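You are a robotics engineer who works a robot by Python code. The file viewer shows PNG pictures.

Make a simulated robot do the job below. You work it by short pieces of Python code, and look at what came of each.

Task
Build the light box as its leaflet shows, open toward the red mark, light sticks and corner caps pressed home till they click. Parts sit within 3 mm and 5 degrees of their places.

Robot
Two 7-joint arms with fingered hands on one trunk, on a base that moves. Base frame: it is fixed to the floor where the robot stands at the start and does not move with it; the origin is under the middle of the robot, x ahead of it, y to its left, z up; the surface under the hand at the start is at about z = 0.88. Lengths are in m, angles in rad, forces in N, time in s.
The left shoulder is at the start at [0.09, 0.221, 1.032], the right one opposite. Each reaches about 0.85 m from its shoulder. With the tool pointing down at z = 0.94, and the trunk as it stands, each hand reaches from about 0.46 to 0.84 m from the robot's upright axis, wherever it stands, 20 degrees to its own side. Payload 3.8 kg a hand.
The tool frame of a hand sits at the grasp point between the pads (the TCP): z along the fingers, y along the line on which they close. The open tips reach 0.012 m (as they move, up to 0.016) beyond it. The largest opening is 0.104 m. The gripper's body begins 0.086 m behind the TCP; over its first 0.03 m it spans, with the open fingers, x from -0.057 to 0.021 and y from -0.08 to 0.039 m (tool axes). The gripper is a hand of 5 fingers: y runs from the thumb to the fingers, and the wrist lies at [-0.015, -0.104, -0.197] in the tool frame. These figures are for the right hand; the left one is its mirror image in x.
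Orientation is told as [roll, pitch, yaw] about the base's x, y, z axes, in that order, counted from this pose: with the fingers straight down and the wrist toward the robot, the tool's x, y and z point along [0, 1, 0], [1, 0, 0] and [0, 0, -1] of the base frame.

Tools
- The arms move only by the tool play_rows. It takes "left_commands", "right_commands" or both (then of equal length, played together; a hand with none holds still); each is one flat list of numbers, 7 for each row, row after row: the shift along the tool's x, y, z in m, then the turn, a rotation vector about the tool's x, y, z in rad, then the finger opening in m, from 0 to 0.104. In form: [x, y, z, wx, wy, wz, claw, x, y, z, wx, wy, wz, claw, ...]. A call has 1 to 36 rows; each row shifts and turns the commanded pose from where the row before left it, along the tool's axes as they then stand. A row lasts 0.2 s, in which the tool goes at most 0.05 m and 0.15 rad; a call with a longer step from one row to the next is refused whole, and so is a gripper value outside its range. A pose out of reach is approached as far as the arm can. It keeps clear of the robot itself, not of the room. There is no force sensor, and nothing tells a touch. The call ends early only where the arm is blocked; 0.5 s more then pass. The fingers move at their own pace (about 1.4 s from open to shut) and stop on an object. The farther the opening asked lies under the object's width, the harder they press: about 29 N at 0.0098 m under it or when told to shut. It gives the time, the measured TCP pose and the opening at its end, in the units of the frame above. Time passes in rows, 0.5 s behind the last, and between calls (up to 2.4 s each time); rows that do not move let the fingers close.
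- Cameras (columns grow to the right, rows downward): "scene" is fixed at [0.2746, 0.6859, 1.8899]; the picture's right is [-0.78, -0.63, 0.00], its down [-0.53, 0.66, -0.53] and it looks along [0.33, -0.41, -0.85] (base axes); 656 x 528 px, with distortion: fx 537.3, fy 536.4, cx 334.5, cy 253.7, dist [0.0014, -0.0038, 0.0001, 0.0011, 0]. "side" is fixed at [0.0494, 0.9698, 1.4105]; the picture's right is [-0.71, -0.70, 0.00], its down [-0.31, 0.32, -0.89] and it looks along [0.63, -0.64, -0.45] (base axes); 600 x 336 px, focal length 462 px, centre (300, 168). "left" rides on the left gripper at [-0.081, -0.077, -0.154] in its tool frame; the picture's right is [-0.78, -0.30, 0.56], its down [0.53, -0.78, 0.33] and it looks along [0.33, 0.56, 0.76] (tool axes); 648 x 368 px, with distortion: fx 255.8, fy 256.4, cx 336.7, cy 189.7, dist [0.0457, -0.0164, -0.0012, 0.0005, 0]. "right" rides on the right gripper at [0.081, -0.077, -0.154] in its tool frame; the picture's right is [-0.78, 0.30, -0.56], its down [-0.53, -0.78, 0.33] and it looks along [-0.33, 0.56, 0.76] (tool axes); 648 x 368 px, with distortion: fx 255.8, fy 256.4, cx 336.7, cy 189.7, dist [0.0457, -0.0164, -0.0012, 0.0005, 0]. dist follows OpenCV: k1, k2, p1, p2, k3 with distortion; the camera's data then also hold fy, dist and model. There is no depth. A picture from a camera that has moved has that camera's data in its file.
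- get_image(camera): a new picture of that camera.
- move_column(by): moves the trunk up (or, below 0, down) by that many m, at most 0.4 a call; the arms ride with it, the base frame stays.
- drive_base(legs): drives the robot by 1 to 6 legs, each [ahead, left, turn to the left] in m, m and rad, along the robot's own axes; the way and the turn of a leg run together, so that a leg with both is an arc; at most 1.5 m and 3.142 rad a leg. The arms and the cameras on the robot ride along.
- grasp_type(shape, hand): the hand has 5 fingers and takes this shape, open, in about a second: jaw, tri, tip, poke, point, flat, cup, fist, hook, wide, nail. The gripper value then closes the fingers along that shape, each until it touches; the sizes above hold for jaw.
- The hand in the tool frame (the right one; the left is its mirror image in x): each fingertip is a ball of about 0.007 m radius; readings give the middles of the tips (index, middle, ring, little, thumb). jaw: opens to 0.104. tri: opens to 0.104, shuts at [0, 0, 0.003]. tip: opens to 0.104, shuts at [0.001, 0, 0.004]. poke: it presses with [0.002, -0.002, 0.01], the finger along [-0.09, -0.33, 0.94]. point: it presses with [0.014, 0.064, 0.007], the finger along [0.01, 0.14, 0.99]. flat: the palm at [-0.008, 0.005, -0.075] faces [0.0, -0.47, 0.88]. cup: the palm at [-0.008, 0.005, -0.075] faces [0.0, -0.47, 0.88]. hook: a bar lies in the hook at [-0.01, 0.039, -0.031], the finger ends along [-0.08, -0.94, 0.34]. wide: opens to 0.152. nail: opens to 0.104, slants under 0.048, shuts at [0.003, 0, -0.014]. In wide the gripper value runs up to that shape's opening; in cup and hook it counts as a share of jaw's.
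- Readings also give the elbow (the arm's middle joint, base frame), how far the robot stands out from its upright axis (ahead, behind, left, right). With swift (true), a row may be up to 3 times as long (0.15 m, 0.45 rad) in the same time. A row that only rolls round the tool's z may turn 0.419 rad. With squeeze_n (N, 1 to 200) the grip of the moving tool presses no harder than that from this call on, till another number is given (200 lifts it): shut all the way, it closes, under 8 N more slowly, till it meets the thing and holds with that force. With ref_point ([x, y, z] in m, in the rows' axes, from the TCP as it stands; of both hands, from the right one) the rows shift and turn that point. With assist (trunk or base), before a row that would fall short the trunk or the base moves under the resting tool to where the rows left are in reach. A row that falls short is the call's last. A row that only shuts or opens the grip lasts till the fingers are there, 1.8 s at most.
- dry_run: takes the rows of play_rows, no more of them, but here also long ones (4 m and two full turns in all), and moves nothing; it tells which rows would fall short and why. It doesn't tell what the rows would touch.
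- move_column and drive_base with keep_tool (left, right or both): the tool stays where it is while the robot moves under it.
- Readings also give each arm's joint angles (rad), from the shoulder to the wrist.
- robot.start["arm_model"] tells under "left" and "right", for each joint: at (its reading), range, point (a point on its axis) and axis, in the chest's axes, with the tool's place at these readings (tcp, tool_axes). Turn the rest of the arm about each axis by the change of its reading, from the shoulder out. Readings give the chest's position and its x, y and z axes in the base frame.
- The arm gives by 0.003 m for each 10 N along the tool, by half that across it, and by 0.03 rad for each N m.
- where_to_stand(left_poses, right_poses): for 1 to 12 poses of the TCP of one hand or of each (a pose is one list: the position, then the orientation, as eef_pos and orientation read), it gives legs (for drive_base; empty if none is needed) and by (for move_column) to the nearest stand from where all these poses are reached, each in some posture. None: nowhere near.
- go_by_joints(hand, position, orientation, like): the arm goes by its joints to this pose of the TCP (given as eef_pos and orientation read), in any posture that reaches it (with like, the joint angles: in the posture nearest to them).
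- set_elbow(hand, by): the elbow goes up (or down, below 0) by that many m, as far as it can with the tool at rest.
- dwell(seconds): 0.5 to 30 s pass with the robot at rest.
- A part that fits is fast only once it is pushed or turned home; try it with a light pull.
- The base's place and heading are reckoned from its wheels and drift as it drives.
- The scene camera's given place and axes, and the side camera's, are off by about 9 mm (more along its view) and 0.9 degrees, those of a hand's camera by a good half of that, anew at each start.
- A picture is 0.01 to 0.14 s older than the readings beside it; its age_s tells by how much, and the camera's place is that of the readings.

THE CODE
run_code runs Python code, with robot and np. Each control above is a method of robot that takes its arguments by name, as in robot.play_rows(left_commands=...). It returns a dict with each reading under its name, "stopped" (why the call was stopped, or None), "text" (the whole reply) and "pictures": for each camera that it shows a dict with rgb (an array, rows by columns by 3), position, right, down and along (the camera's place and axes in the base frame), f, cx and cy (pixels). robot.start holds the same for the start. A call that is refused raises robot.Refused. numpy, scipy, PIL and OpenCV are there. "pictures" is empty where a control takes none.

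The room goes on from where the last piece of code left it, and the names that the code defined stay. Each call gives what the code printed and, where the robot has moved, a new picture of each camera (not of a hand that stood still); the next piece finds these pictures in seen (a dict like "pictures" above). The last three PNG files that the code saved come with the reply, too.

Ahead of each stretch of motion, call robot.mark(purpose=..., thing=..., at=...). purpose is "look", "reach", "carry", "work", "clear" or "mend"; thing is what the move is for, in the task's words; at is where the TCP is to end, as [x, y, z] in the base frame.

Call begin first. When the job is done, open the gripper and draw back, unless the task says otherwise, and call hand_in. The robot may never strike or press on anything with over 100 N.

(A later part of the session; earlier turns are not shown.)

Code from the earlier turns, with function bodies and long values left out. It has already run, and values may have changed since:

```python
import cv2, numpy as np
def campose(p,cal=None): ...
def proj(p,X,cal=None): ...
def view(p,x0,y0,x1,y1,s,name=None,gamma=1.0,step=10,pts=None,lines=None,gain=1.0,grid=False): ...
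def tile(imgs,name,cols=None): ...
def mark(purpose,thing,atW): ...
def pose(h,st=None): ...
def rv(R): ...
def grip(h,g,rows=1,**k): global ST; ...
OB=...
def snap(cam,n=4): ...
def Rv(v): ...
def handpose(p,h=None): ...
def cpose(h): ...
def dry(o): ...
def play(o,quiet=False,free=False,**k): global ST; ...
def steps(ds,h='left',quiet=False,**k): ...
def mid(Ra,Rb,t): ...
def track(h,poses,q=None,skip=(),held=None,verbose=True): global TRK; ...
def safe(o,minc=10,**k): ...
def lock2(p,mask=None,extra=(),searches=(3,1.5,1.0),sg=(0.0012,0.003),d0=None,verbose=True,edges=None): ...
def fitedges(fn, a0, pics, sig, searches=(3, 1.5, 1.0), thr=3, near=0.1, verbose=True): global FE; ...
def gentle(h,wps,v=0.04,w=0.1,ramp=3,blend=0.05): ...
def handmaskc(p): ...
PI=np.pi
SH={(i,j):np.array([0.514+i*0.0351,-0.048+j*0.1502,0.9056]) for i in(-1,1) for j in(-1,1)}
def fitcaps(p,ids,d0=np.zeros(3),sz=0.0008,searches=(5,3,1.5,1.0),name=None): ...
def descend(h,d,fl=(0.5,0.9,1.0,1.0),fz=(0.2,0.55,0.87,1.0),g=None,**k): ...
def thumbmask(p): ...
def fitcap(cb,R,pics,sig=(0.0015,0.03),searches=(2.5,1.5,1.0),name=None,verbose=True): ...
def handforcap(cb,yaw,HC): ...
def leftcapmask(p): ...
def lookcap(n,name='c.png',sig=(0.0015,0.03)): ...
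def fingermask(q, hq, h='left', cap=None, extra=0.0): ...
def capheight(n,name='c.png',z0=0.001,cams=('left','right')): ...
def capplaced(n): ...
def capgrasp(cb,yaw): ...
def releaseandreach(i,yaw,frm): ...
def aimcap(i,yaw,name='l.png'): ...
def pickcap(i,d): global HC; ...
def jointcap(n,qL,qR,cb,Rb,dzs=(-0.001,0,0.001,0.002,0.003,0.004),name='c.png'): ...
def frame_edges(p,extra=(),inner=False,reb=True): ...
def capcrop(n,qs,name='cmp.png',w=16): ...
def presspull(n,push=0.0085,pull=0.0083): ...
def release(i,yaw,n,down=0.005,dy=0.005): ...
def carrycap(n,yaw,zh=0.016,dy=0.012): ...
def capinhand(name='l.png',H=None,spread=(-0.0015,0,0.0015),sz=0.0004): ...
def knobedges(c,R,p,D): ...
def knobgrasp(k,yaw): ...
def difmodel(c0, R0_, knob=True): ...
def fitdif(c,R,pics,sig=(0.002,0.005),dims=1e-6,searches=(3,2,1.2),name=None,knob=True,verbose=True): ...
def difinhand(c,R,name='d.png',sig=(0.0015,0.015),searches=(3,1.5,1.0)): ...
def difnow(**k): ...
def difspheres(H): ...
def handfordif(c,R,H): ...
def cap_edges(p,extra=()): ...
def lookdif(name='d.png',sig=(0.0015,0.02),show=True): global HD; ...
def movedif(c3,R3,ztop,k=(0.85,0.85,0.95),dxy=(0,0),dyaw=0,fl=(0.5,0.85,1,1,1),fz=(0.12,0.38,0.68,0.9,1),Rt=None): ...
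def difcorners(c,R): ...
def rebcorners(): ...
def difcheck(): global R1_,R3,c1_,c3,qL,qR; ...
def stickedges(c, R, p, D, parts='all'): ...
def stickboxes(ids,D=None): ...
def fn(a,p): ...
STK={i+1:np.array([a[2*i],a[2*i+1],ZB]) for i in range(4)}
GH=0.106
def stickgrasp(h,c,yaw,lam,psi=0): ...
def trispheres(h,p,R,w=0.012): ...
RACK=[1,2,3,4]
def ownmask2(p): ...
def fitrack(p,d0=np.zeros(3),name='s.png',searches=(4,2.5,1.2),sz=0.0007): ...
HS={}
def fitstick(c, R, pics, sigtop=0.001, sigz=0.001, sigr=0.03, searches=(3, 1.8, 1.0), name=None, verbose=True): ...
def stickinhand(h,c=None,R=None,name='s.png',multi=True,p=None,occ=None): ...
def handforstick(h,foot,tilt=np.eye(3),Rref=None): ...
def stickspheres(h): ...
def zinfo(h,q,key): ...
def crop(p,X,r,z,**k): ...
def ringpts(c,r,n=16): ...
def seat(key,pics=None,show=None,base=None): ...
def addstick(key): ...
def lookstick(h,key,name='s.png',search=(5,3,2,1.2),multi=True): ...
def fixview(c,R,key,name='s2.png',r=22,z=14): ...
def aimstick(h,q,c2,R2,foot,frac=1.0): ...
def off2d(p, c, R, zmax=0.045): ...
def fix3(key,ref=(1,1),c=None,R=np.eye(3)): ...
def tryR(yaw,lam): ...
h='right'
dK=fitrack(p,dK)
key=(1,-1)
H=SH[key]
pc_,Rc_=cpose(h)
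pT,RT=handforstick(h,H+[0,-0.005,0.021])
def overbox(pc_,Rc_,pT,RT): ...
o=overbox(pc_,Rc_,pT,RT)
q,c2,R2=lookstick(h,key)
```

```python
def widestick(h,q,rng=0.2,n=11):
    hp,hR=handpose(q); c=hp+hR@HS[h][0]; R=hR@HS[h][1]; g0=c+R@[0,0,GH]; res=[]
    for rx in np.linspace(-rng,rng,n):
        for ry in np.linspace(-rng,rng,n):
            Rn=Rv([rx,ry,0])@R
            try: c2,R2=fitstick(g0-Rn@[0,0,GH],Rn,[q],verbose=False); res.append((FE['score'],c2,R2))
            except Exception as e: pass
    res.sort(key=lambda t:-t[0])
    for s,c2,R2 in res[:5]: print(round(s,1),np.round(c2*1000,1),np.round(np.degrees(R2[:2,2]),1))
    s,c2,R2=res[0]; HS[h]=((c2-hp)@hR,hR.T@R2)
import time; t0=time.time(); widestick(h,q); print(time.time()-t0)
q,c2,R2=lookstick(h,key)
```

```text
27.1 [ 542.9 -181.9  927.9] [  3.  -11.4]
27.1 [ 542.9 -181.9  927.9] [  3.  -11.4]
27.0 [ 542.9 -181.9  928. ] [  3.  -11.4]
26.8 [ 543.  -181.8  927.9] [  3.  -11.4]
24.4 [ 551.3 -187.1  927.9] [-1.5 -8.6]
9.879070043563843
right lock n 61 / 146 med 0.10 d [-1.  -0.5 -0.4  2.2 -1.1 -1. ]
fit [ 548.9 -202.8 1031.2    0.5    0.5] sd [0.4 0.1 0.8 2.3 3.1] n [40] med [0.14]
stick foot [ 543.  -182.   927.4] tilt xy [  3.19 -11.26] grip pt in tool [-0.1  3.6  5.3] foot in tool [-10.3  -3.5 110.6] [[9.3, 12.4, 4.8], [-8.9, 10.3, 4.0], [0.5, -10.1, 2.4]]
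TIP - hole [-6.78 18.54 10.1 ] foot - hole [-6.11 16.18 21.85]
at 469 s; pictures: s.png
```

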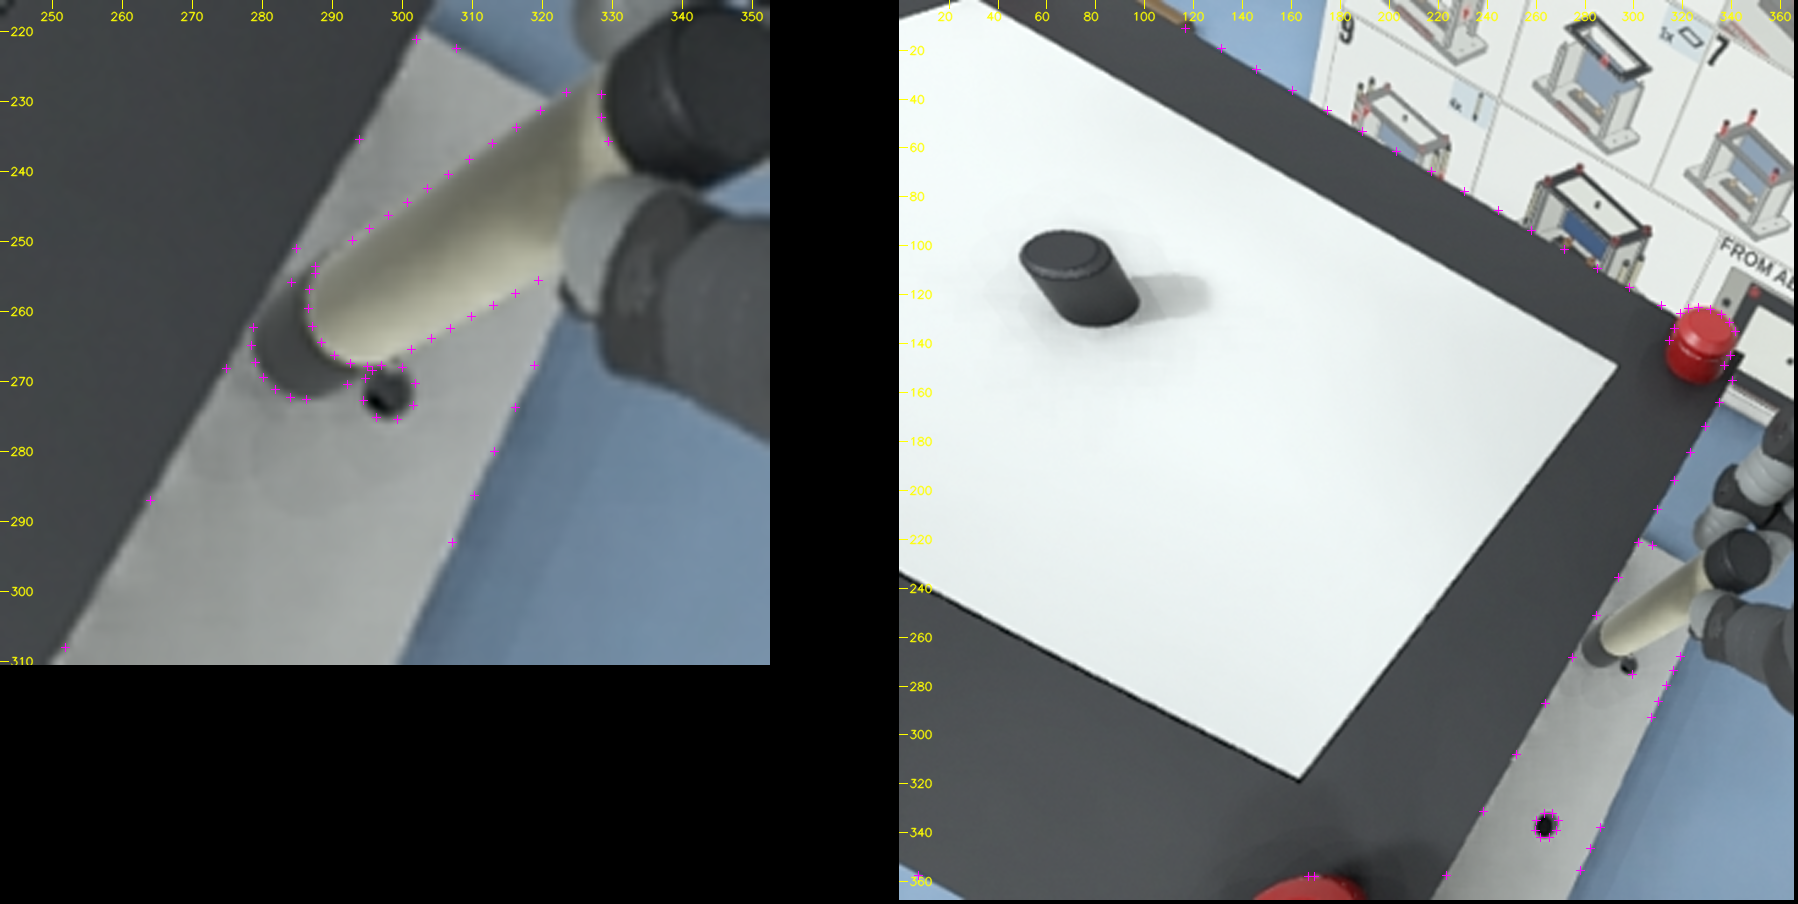

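```python
def truetip(q,c2,R2,b=0.0021):
    ray=np.array(q['position'])-c2; ray/=np.linalg.norm(ray); return c2+b*ray-R2[:,2]*0.012
def aimtip(h,q,c2,R2,tip,w):
    hp,hR=handpose(q); pc,Rc=cpose(h); dR=Rv(w); t0=truetip(q,c2,R2)
    return pc+(tip+dR@(hp-t0)-hp),dR@Rc
w=np.cross(R2[:,2],[0,0,1]); print(np.degrees(w)); w[0]*=0.45
pT,RT=aimtip(h,q,c2,R2,H+[0,0,0.004],w); pc_,Rc_=cpose(h); print((pT-pc_)*1000,np.round(RT[:,2],3),np.degrees((Rv(w)@R2)[:2,2]))
o={h:[(pc_+(pT-pc_)*[a,a,b],mid(Rc_,RT,a),0) for a,b in zip((0.25,0.65,0.92,1,1),(0.05,0.3,0.6,0.9,1))]}
track(h,[(H+[0,0,0.106]+[0,-0.001,0],RT,0.01),(H+[0,0,0.106]+[0,-0.001,0],RT,0.032)])
if safe(o,5):
    mark('carry','light stick 4',pT); play(o)
    q,c2,R2=lookstick(h,key); print('true tip',np.round((truetip(q,c2,R2)-H)*1000,1))
```

```text
[-11.2599  -3.1948   0.    ]
[ 0.9743 -7.3285 -6.1868] [ 0.056  0.207 -0.977] [ 0.0404 -6.257 ]
right n 2 bad [] margin 0.45 end q [ 1.26  1.38 -1.16  2.06  1.24 -0.92  0.71] elbow [ 0.16 -0.44  1.18] zmin 1.18 clear [(7, 'fr1', 8, 1), (8, 'fr1', 8, 0)]
right n 5 bad [] margin 0.47 end q [ 1.29  1.4  -1.14  2.05  1.31 -0.95  0.65] elbow [ 0.15 -0.45  1.18] zmin 1.18 clear [(15, 'fr1', 9, 0), (17, 'fr1', 9, 1), (18, 'fr1', 9, 2)]
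dry 5 rows: every row is in reach
right miss mm [1.  0.9 0.1] deg [0.13 0.24 0.13] w 9.4 q [ 1.28  1.4  -1.13  2.04  1.31 -0.94  0.65] t 470.2
right lock n 64 / 146 med 0.13 d [-1.6 -1.4 -0.6 -0.4 -1.4 -1.3]
fit [ 552.8 -209.3 1024.2   -0.3    2. ] sd [0.5 0.2 0.8 2.1 3.1] n [40] med [0.17]
stick foot [ 552.1 -197.4  918.9] tilt xy [ 0.4  -6.43] grip pt in tool [-0.6  4.2  6.4] foot in tool [-10.4  -3.5 111.7] [[9.3, 12.4, 4.8], [-8.9, 10.3, 4.0], [0.5, -10.1, 2.4]]
TIP - hole [2.88 2.16 1.33] foot - hole [ 2.96  0.81 13.25]
true tip [1.9 1.7 3.1]
at 470 s; pictures: scene, right, side, s.png
```

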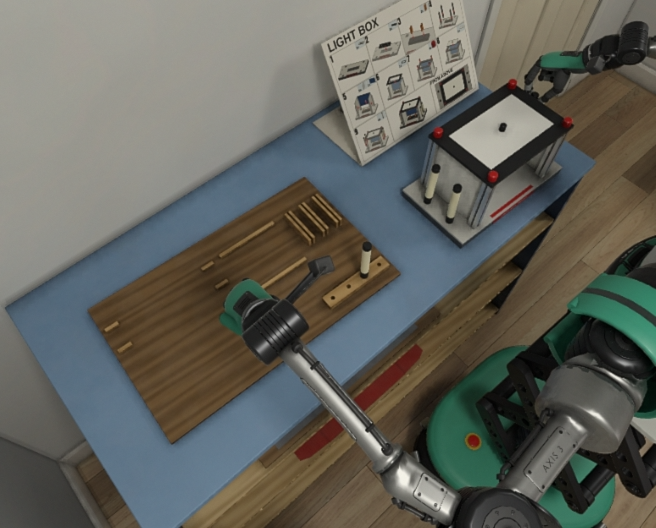

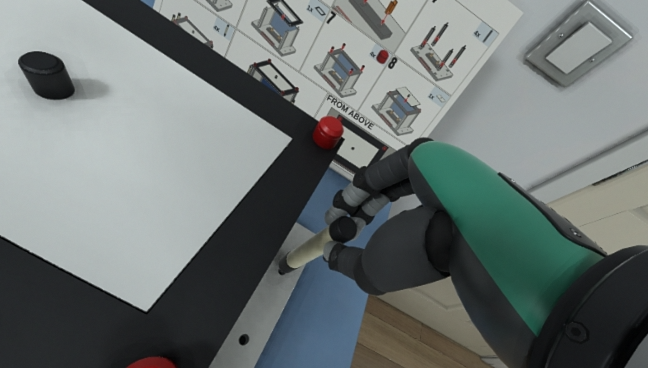

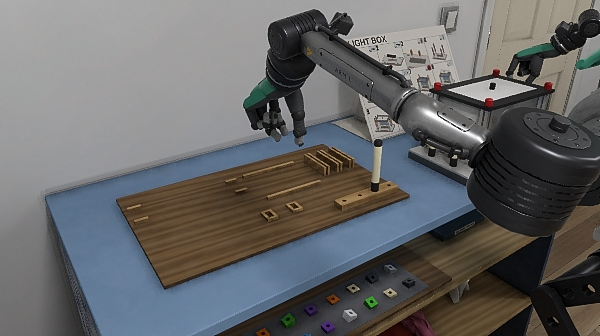

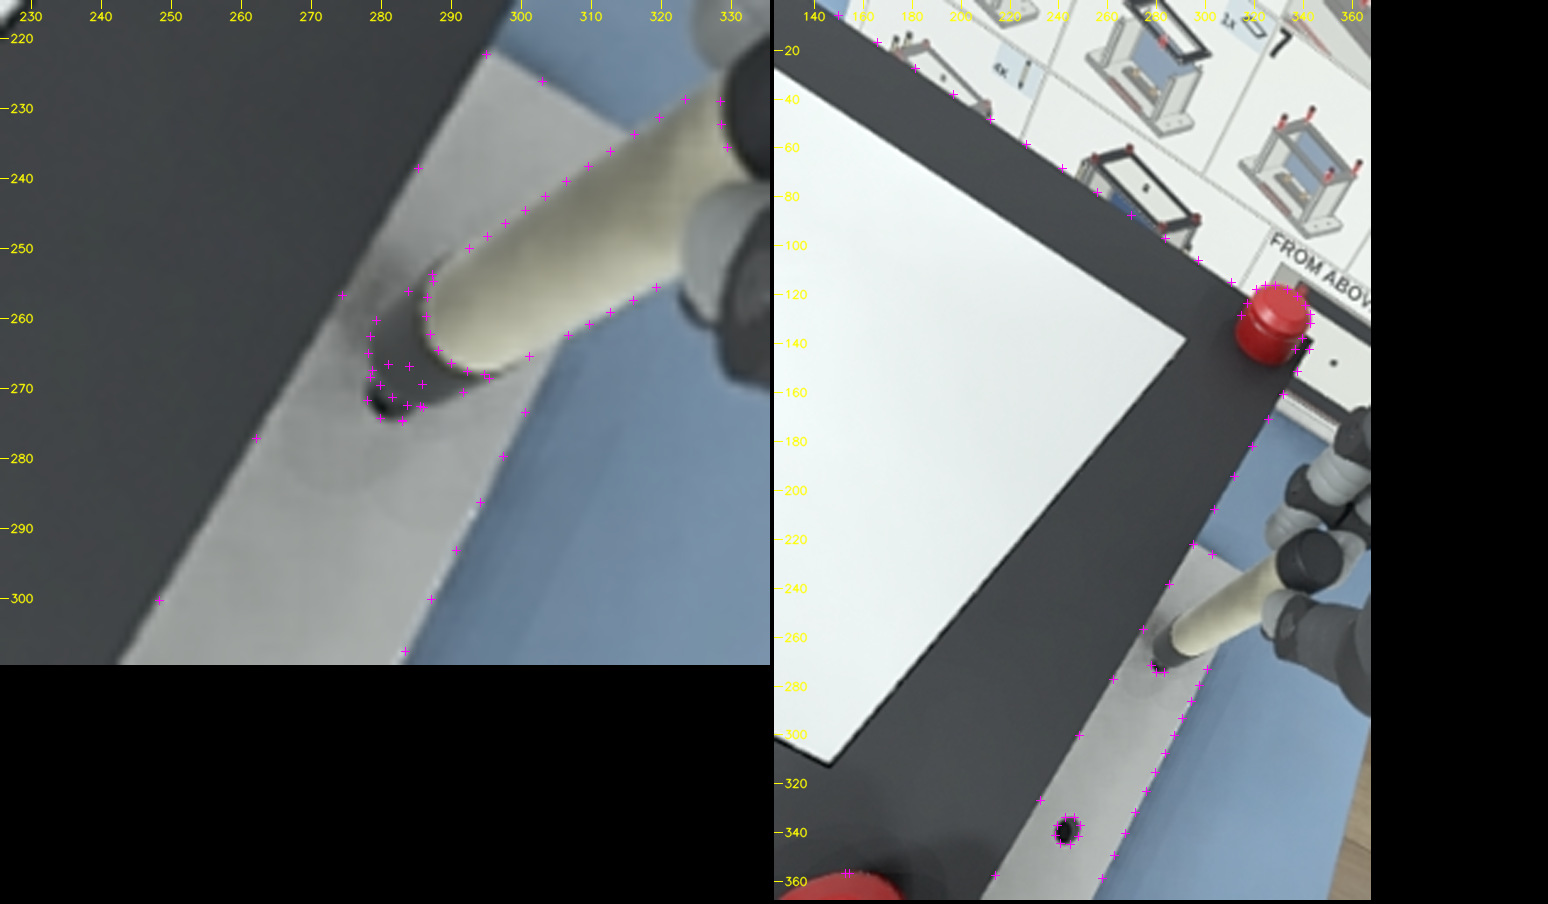

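```python
HSk=HS[h]
mark('carry','light stick 4',H+[0,-0.012,0.116])
descend(h,[-0.0009,-0.0011,-0.0095],fl=(0.8,1,1,1,1),fz=(0.1,0.3,0.6,0.9,1))
q,c2,R2=lookstick(h,key); print('true tip',np.round((truetip(q,c2,R2,0.0044)-H)*1000,1)); zinfo(h,q,key)
```

```text
right miss mm [-1.8 -1.7  2.7] deg [ 0.28 -0.15  0.02] w 9.0 q [ 1.26  1.41 -1.14  2.04  1.31 -0.92  0.65] t 471.4
right lock n 56 / 142 med 0.09 d [-0.6 -0.6 -0.6 -1.4 -2.4 -2.7]
fit [ 550.9 -212.5 1016.2    0.1    0.4] sd [0.5 0.2 0.8 2.1 2.8] n [42] med [0.14]
stick foot [ 552.4 -199.9  911. ] tilt xy [-0.82 -6.76] grip pt in tool [-0.9  4.4  7.2] foot in tool [-10.3  -1.4 112.6] [[8.0, 11.4, 3.6], [-8.7, 10.7, 2.3], [0.0, -12.5, 2.8]]
TIP - hole [ 3.49 -0.33 -6.51] foot - hole [ 3.32 -1.74  5.4 ]
true tip [ 1.4 -1.3 -2.8]
hand z over hole 117.5 cmd 115.8 reading 118.5
at 471 s; pictures: scene, right, side, s.png
```

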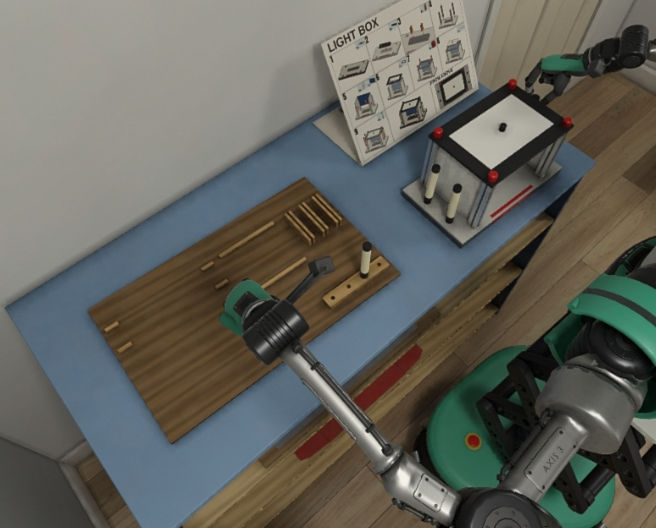

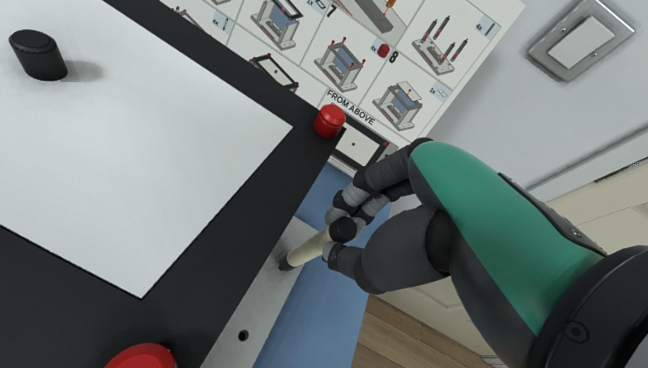

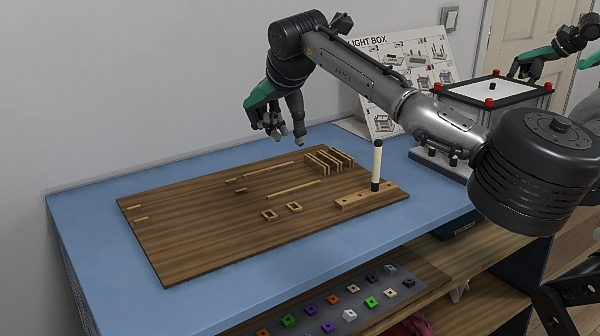

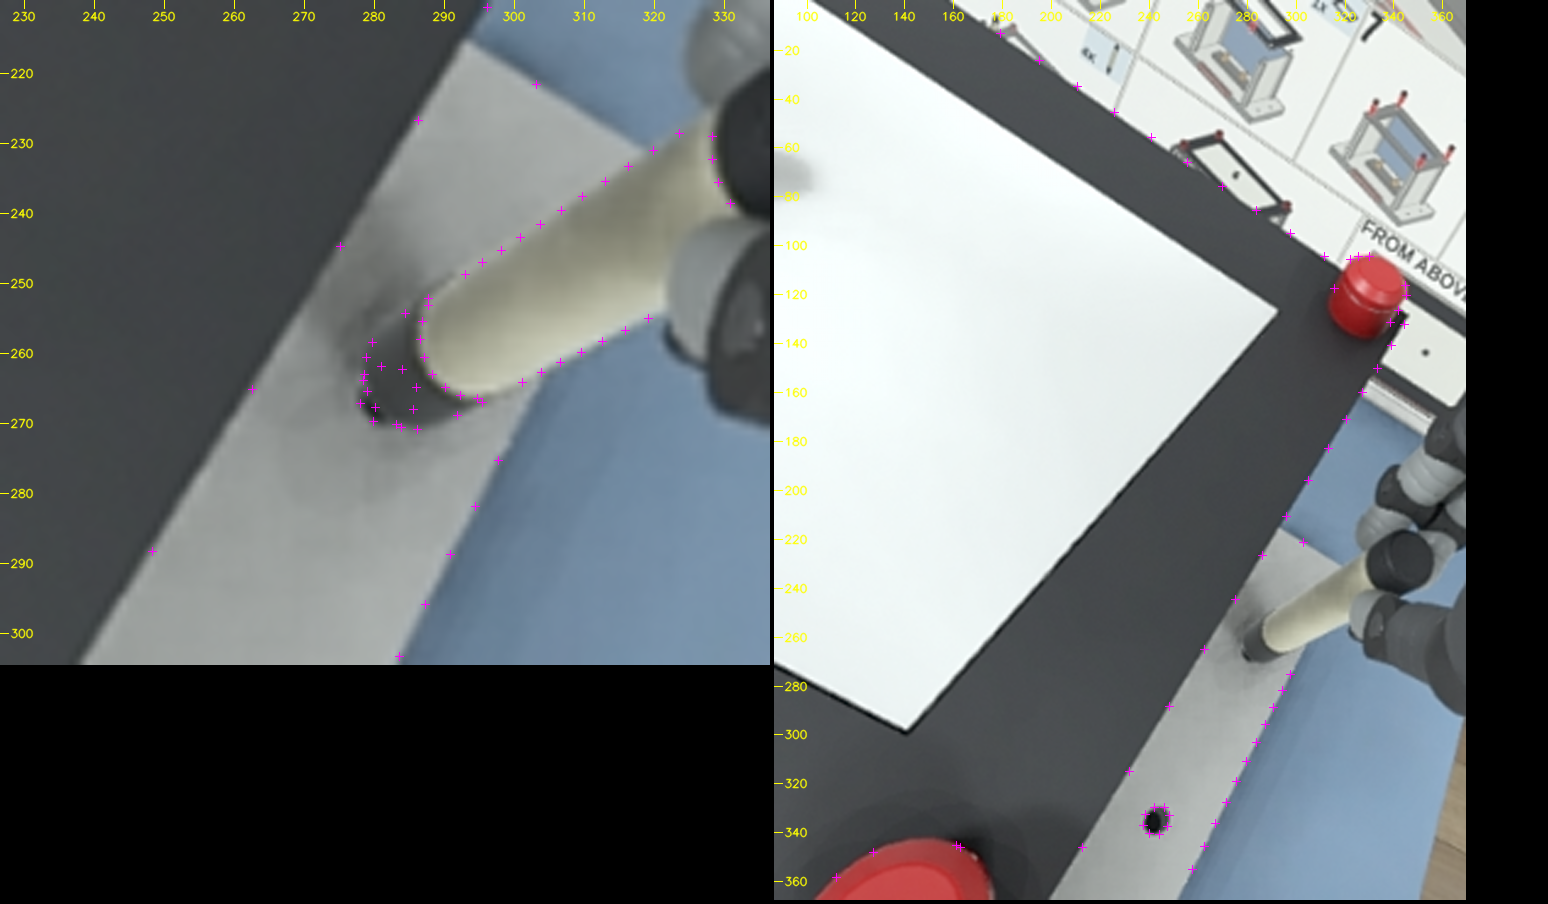

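```python
mark('work','light stick 4',H+[0,0,0.112])
steps([(0.0003,0.002,0),(0.0003,0.0025,-0.0008),(0,0,-0.0008)],h)
HS[h]=HSk
q,c2,R2=lookstick(h,key); print('true tip',np.round((truetip(q,c2,R2,0.0054)-H)*1000,1)); zinfo(h,q,key); print(np.round((handpose(q)[0]-H)*1000,1))
```

```text
steps read [ 4.2  5.4 -1.2] off [ 1.8 -0.9  3.1] [ 0.29 -0.21  0.02] w 0.0091
right lock n 56 / 143 med 0.11 d [ 2.  -0.2 -0.4 -0.2 10.8 -2.4]
fit [ 553.1 -207.6 1015.6   -2.9    1. ] sd [0.5 0.2 0.8 2.2 2.8] n [41] med [0.18]
stick foot [ 552.8 -199.8  909.9] tilt xy [ 0.14 -4.23] grip pt in tool [-0.9  4.5  7.1] foot in tool [-14.8  -2.5 112. ] [[8.0, 11.4, 3.6], [-8.7, 10.7, 2.3], [0.0, -12.5, 2.8]]
TIP - hole [ 3.72 -0.69 -7.7 ] foot - hole [ 3.75 -1.58  4.27]
true tip [ 1.2 -1.8 -3.1]
hand z over hole 116.8 cmd 114.2 reading 117.3
[ -0.8 -10.5 116.8]
at 472 s; pictures: scene, right, side, s.png
```

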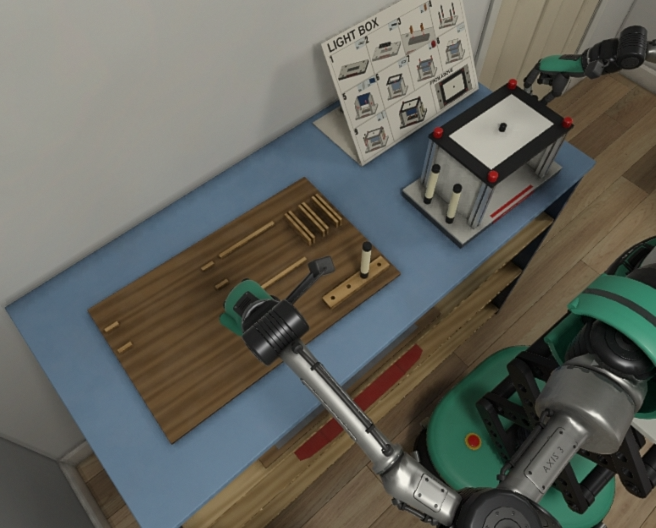

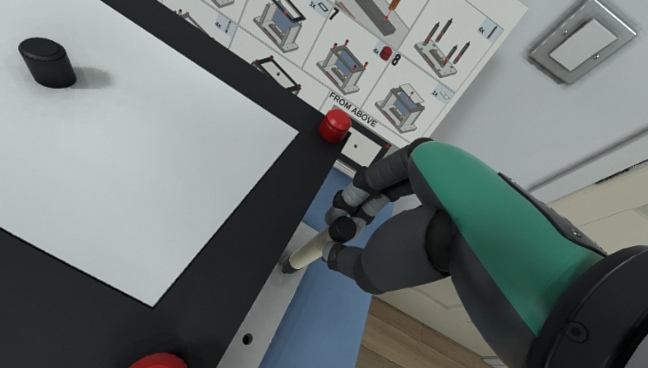

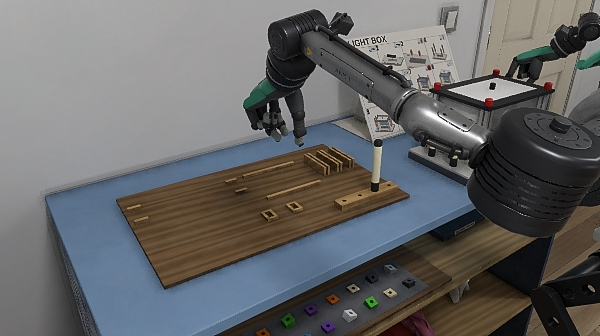

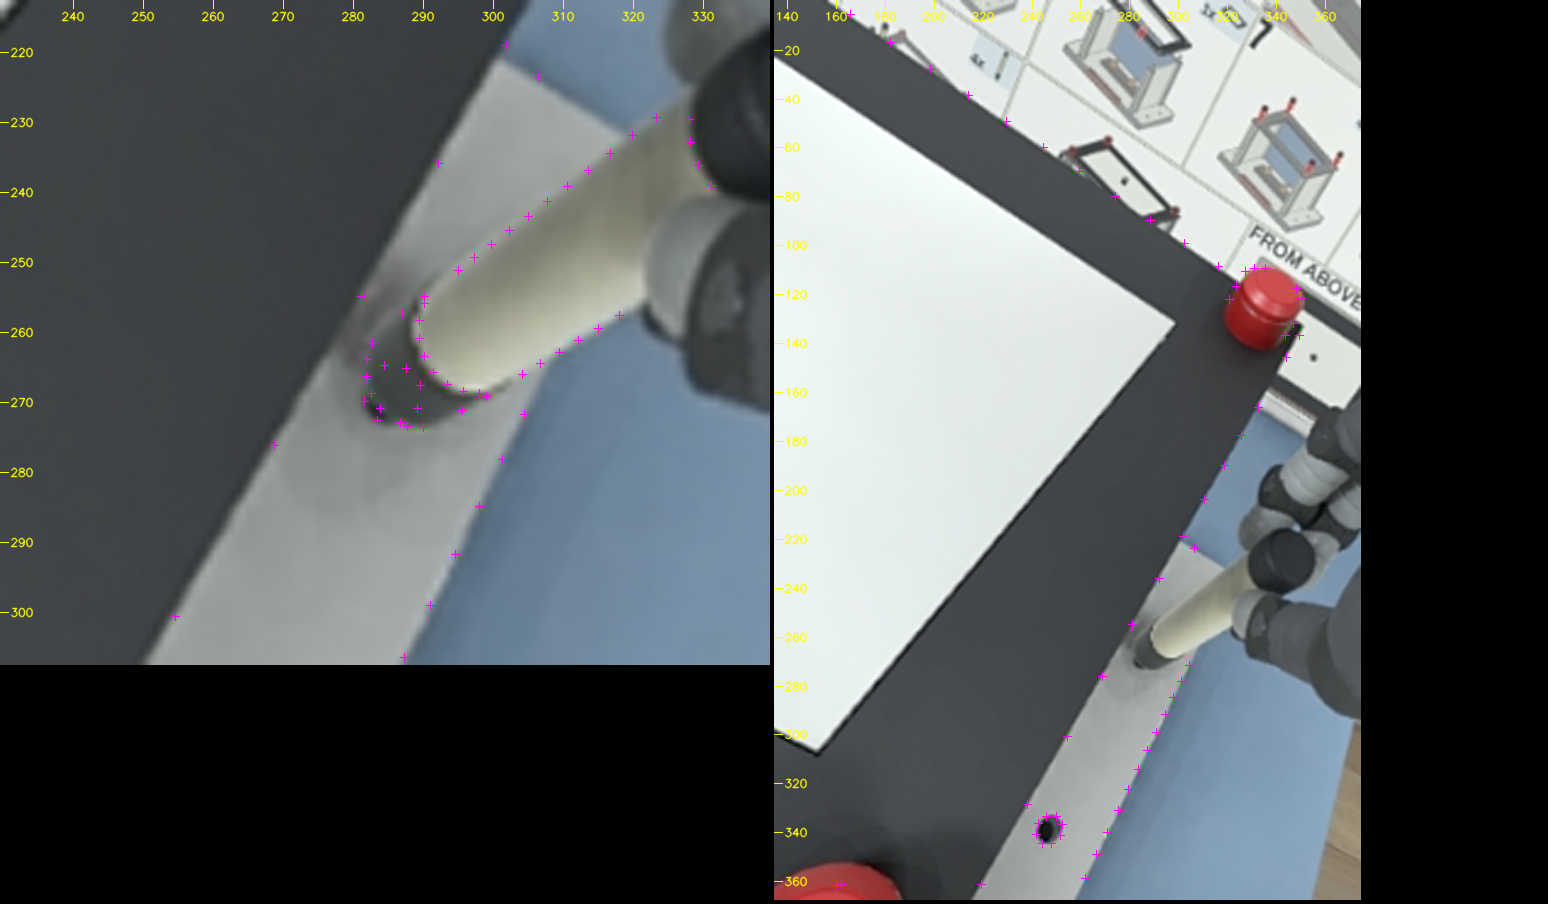

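```python
q2=snap(h,16); q2=lock2(q2,handmaskc(q2),[(c2+R2@[0,0,0.06],R2,np.array([0.023,0.023,0.124]))],searches=(5,3,2,1.2),sg=(0.002,0.008))
uv=proj(q2,np.array([H]))[0]
ct=truetip(q,c2,R2,0.0054)
def ringR(c,R,r,n=16): return [c+R@[r*np.cos(t),r*np.sin(t),0] for t in np.linspace(0,2*PI,n,endpoint=False)]
a_=view(q2,uv[0]-16,uv[1]-20,uv[0]+20,uv[1]+14,22,gamma=0.6,gain=1.5)
b_=view(q2,uv[0]-16,uv[1]-20,uv[0]+20,uv[1]+14,22,gamma=0.6,gain=1.5,pts=ringpts(H,0.0045,24)+ringR(ct+R2[:,2]*0.012,R2,0.0085,24))
uv2=proj(q2,np.array([SH[(-1,-1)]]))[0]
c_=view(q2,uv2[0]-10,uv2[1]-10,uv2[0]+10,uv2[1]+10,22,gamma=0.6,gain=1.5,pts=ringpts(SH[(-1,-1)],0.0045,16))
tile([a_,b_,c_],'s.png')
```

```text
right lock n 55 / 142 med 0.10 d [ 2.  -0.2 -0.4 -0.1 11.1 -2.4]
at 472 s; pictures: none, as the robot has not moved
```

```python
print(type(a_),getattr(a_,'shape',None) or getattr(a_,'size',None))
tile([a_,b_],'z1.png'); tile([c_],'z2.png')
```

```text
<class 'numpy.ndarray'> (748, 792, 3)
at 472 s; pictures: z1.png, z2.png
```

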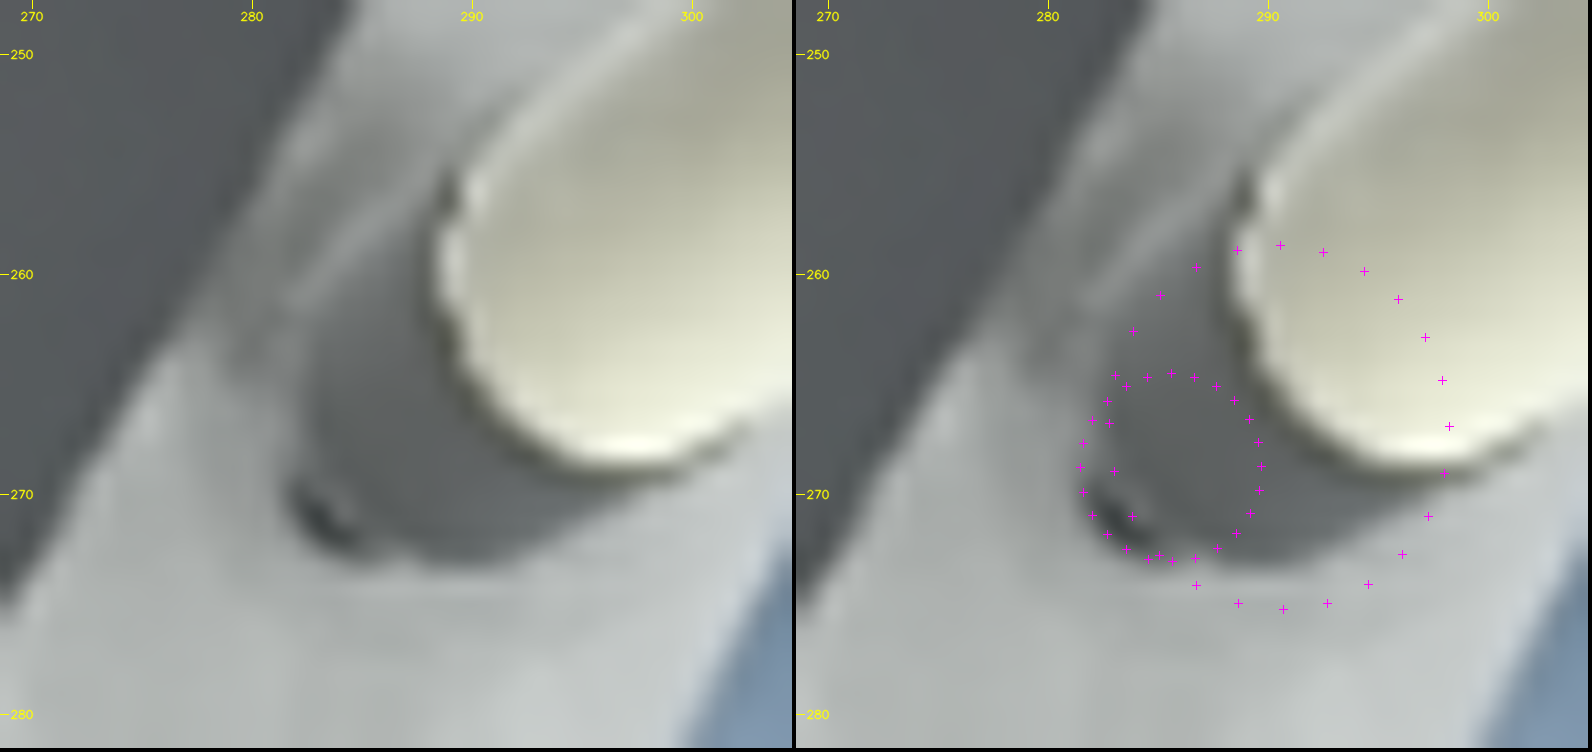

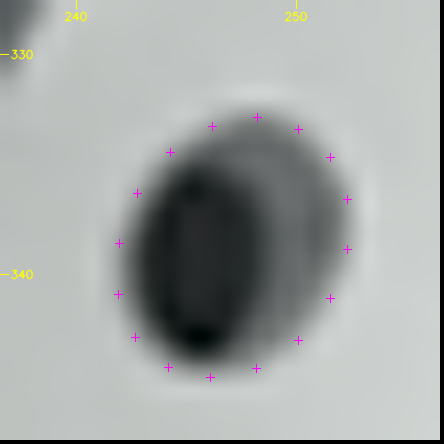

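```python
def truetip(q,c2,R2,b=0.0021):
    ray=campose(q)[1]-c2; ray/=np.linalg.norm(ray); return c2+b*ray-R2[:,2]*0.012
def axisinfo(q,c2,R2,key):
    H=SH[key]; cam=campose(q)[1]; z=R2[:,2]; n=np.cross(c2-cam,z); n/=np.linalg.norm(n)
    # foot height at which the axis would pass through the hole
    A=np.c_[c2-cam,-z,n]; s=np.linalg.solve(A,H-cam); print('axis miss %.2f mm (dir %s), foot height if centred %.1f'%(s[2]*1000,np.round(n,2),s[1]*1000))
axisinfo(q,c2,R2,key)
steps([(0,0.003,-0.0005),(-0.0002,0.003,-0.001),(0,0.0024,-0.0015),(0,0,0)],h)
HS[h]=(HSk[0]+[-0.012,0,-0.002],Rv([0,-0.11,0])@HSk[1])
hp,hR=pose(h); cg=hp+hR@[0,0.0035,0.005]; Rn=np.eye(3); HS[h]=((cg-[0,0,GH]-hp)@hR,hR.T)
q,c2,R2=lookstick(h,key); axisinfo(q,c2,R2,key); zinfo(h,q,key); print(np.round((handpose(q)[0]-H)*1000,1))
```

```text
axis miss 0.56 mm (dir [-0.45 -0.89 -0.06]), foot height if centred 13.6
steps read [-0.1  7.9  1. ] off [ 1.9 -1.4  7.1] [ 0.41 -0.31 -0.02] w 0.0106
right lock n 37 / 129 med 0.09 d [-0.7 -1.1 -0.3 -1.2  0.3 -1.9]
fit [ 551.  -199.  1017.9   -0.4    0.7] sd [0.5 0.2 0.8 3.1 3. ] n [28] med [0.12]
stick foot [ 552.4 -198.4  911.9] tilt xy [-0.76 -0.29] grip pt in tool [-0.1  4.   5.1] foot in tool [-21.2  -3.6 108.7] [[8.1, 11.8, 4.5], [-9.3, 10.6, 4.0], [-0.4, -12.1, 1.8]]
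TIP - hole [ 3.48 -0.18 -5.66] foot - hole [ 3.33 -0.24  6.34]
axis miss 1.05 mm (dir [-0.36 -0.93 -0.01]), foot height if centred 14.4
hand z over hole 117.0 cmd 111.2 reading 118.3
[ -2.4  -2.2 117. ]
at 474 s; pictures: scene, right, side, s.png
```

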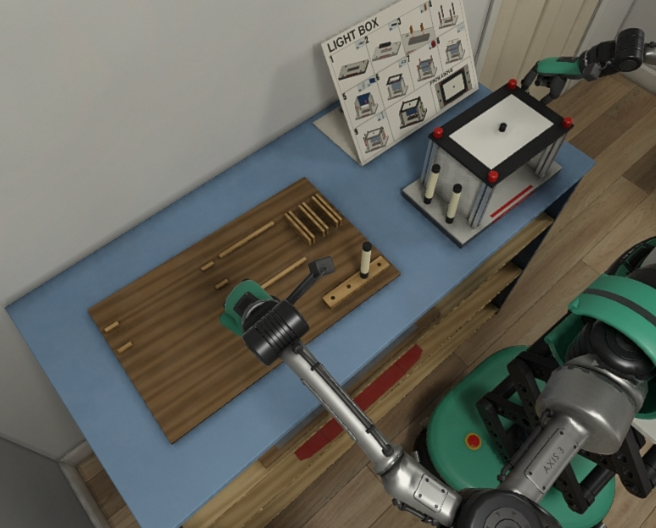

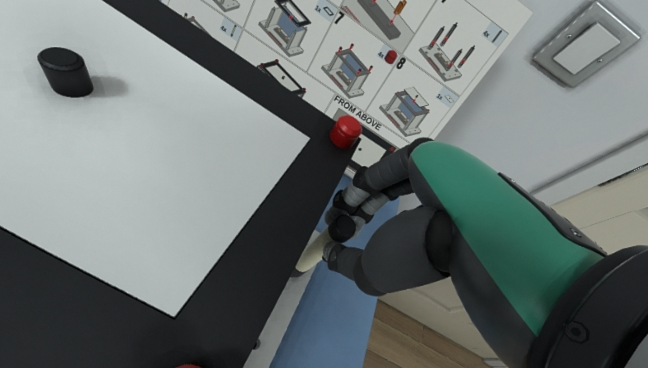

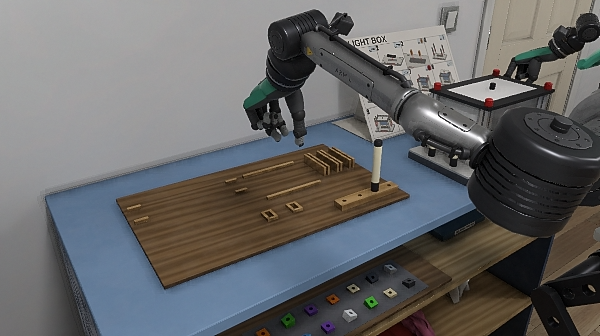

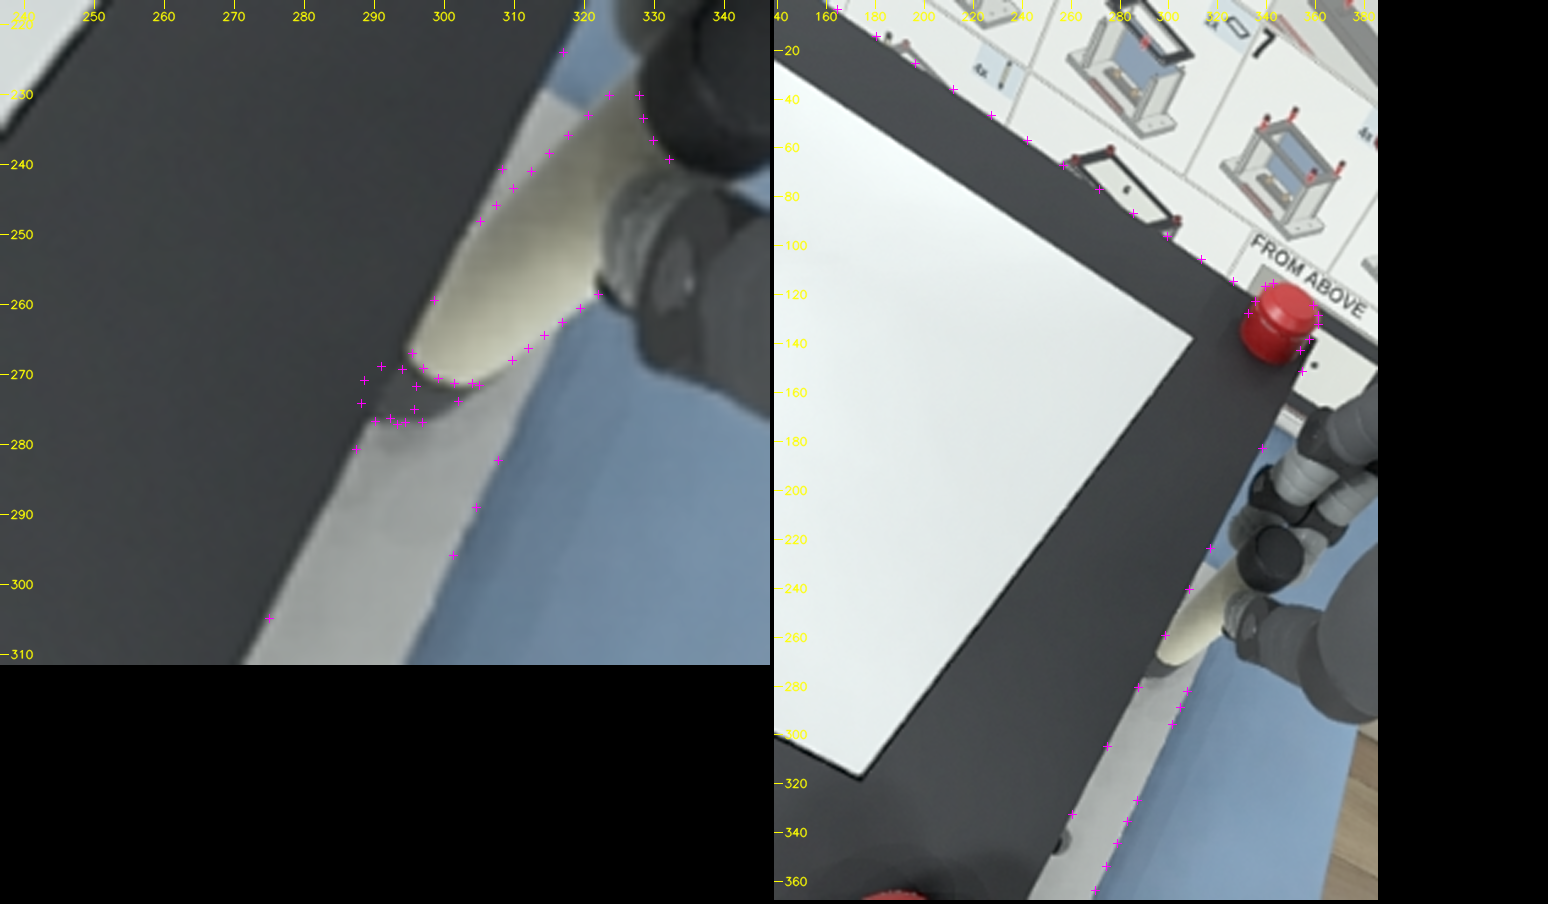

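```python
print(np.round((cpose(h)[0]-H)*1000,1))
mark('mend','light stick 4',H+[-0.003,-0.002,0.119])
steps([(0,0,0.004),(-0.0004,0,0.0025),(-0.0005,0,0.0008)],h)
q,c2,R2=lookstick(h,key); axisinfo(q,c2,R2,key); zinfo(h,q,key); print(np.round((handpose(q)[0]-H)*1000,1))
```

```text
[ -1.3  -0.9 111.2]
steps read [-1.4  0.7 -0.6] off [ 1.4 -0.7 -0.8] [ 0.27 -0.03  0.08] w 0.0103
right lock n 39 / 130 med 0.15 d [-0.4 -0.1  0.  -0.8 -0.4 -2.9]
fit [ 550.3 -199.2 1018.6    0.5    0.1] sd [0.5 0.2 0.8 3.1 3. ] n [27] med [0.15]
stick foot [ 552.  -198.1  912.6] tilt xy [-0.97 -0.6 ] grip pt in tool [-0.3  3.7  5.2] foot in tool [-20.9  -2.6 109. ] [[8.1, 11.8, 4.5], [-8.1, 11.1, 3.8], [-0.4, -12.1, 1.8]]
TIP - hole [ 3.15  0.21 -5.02] foot - hole [2.95 0.08 6.98]
axis miss 1.31 mm (dir [-0.38 -0.92 -0.02]), foot height if centred 14.0
hand z over hole 117.8 cmd 118.5 reading 117.7
[ -2.8  -2.2 117.8]
at 474 s; pictures: scene, side, s.png
```

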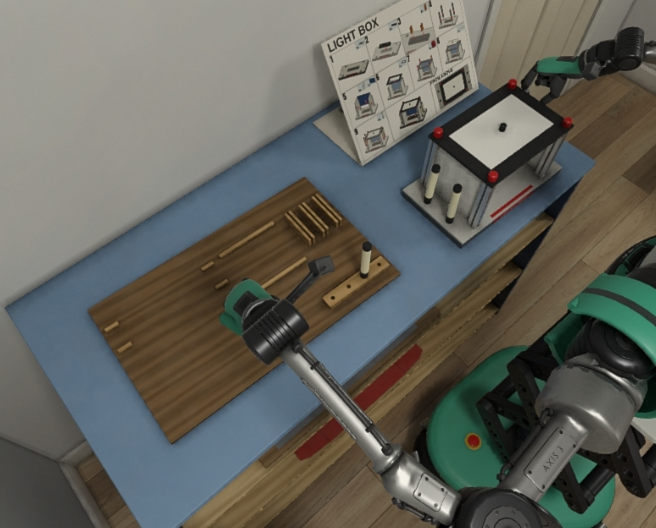

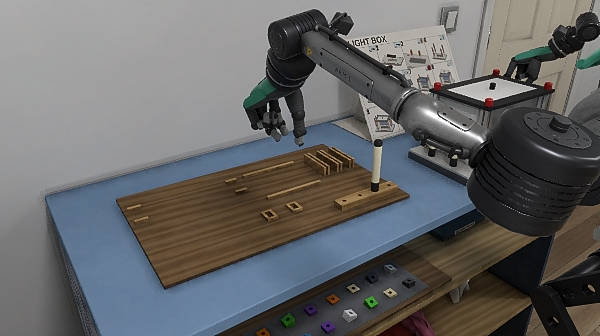

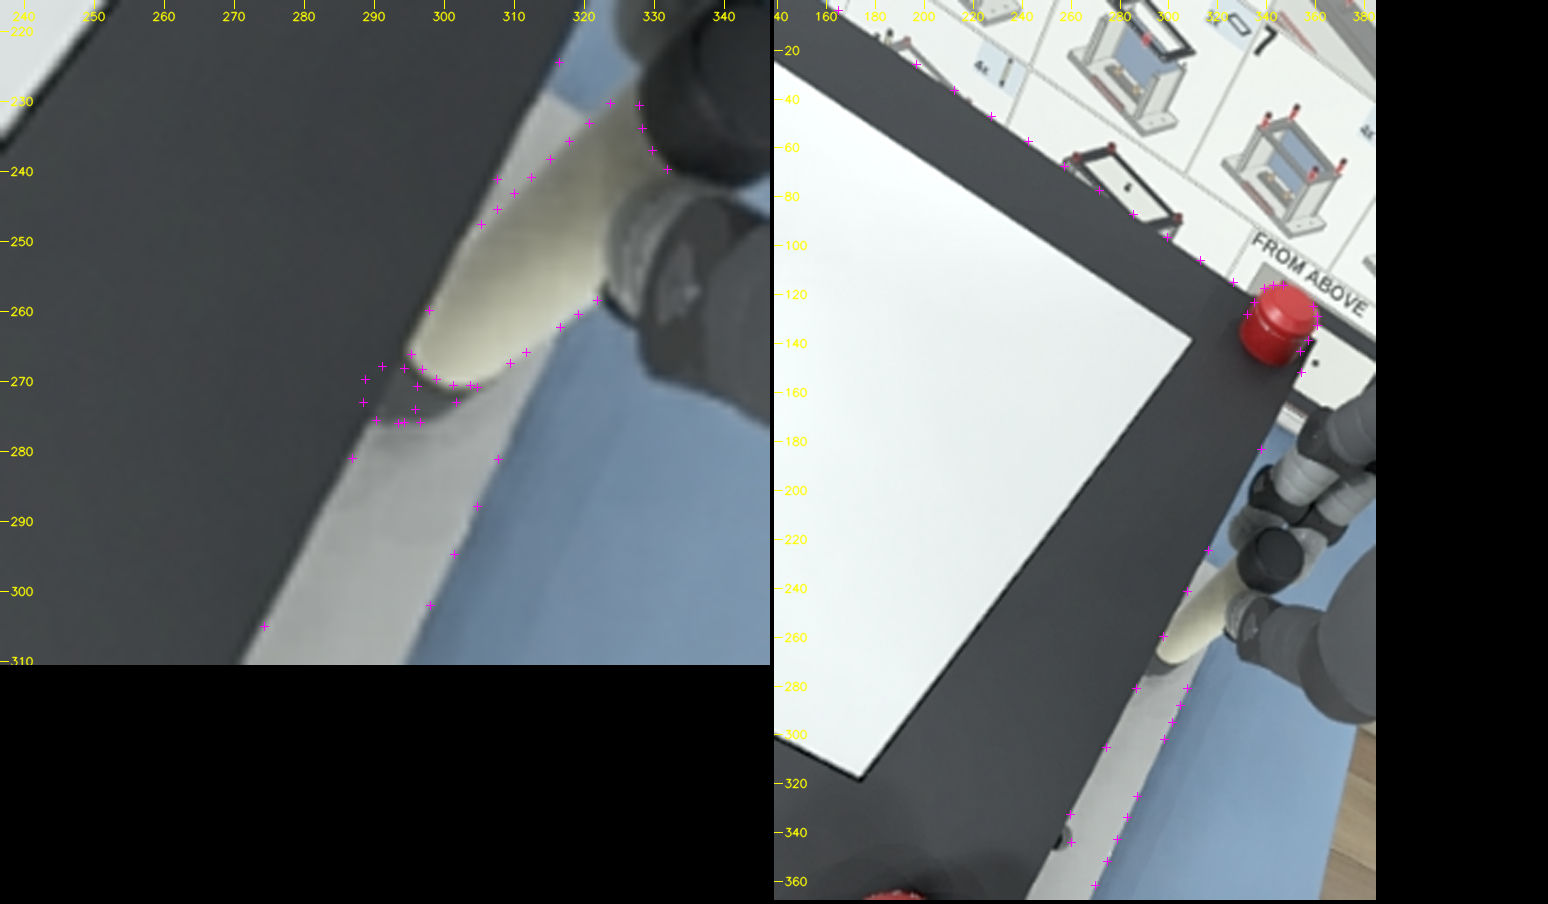

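```python
steps([(-0.0003,0,0.0013),(-0.0011,-0.0005,0)],h)
q,c2,R2=lookstick(h,key); axisinfo(q,c2,R2,key); zinfo(h,q,key); print(np.round((handpose(q)[0]-H)*1000,1))
```

```text
steps read [-3.4 -0.8  2.5] off [-0.6 -1.   0.4] [0.26 0.08 0.08] w 0.0108
right lock n 45 / 129 med 0.13 d [-0.5 -1.6  0.7 -0.3 -0.9 -1.6]
fit [ 548.1 -199.7 1020.2    0.4   -2.5] sd [0.5 0.2 0.8 3.3 3.2] n [27] med [0.22]
stick foot [ 552.6 -194.3  914.5] tilt xy [-2.45 -2.95] grip pt in tool [-0.1  3.3  4.7] foot in tool [-16.8   0.1 109.3] [[8.1, 11.8, 4.5], [-8.3, 11.0, 2.6], [-0.4, -12.1, 1.8]]
TIP - hole [ 4.02  4.55 -3.11] foot - hole [3.5  3.93 8.86]
axis miss 5.65 mm (dir [-0.45 -0.89 -0.07]), foot height if centred 12.4
hand z over hole 119.0 cmd 119.8 reading 120.2
[ -4.6  -2.8 119. ]
at 475 s; pictures: scene, side, s.png
```

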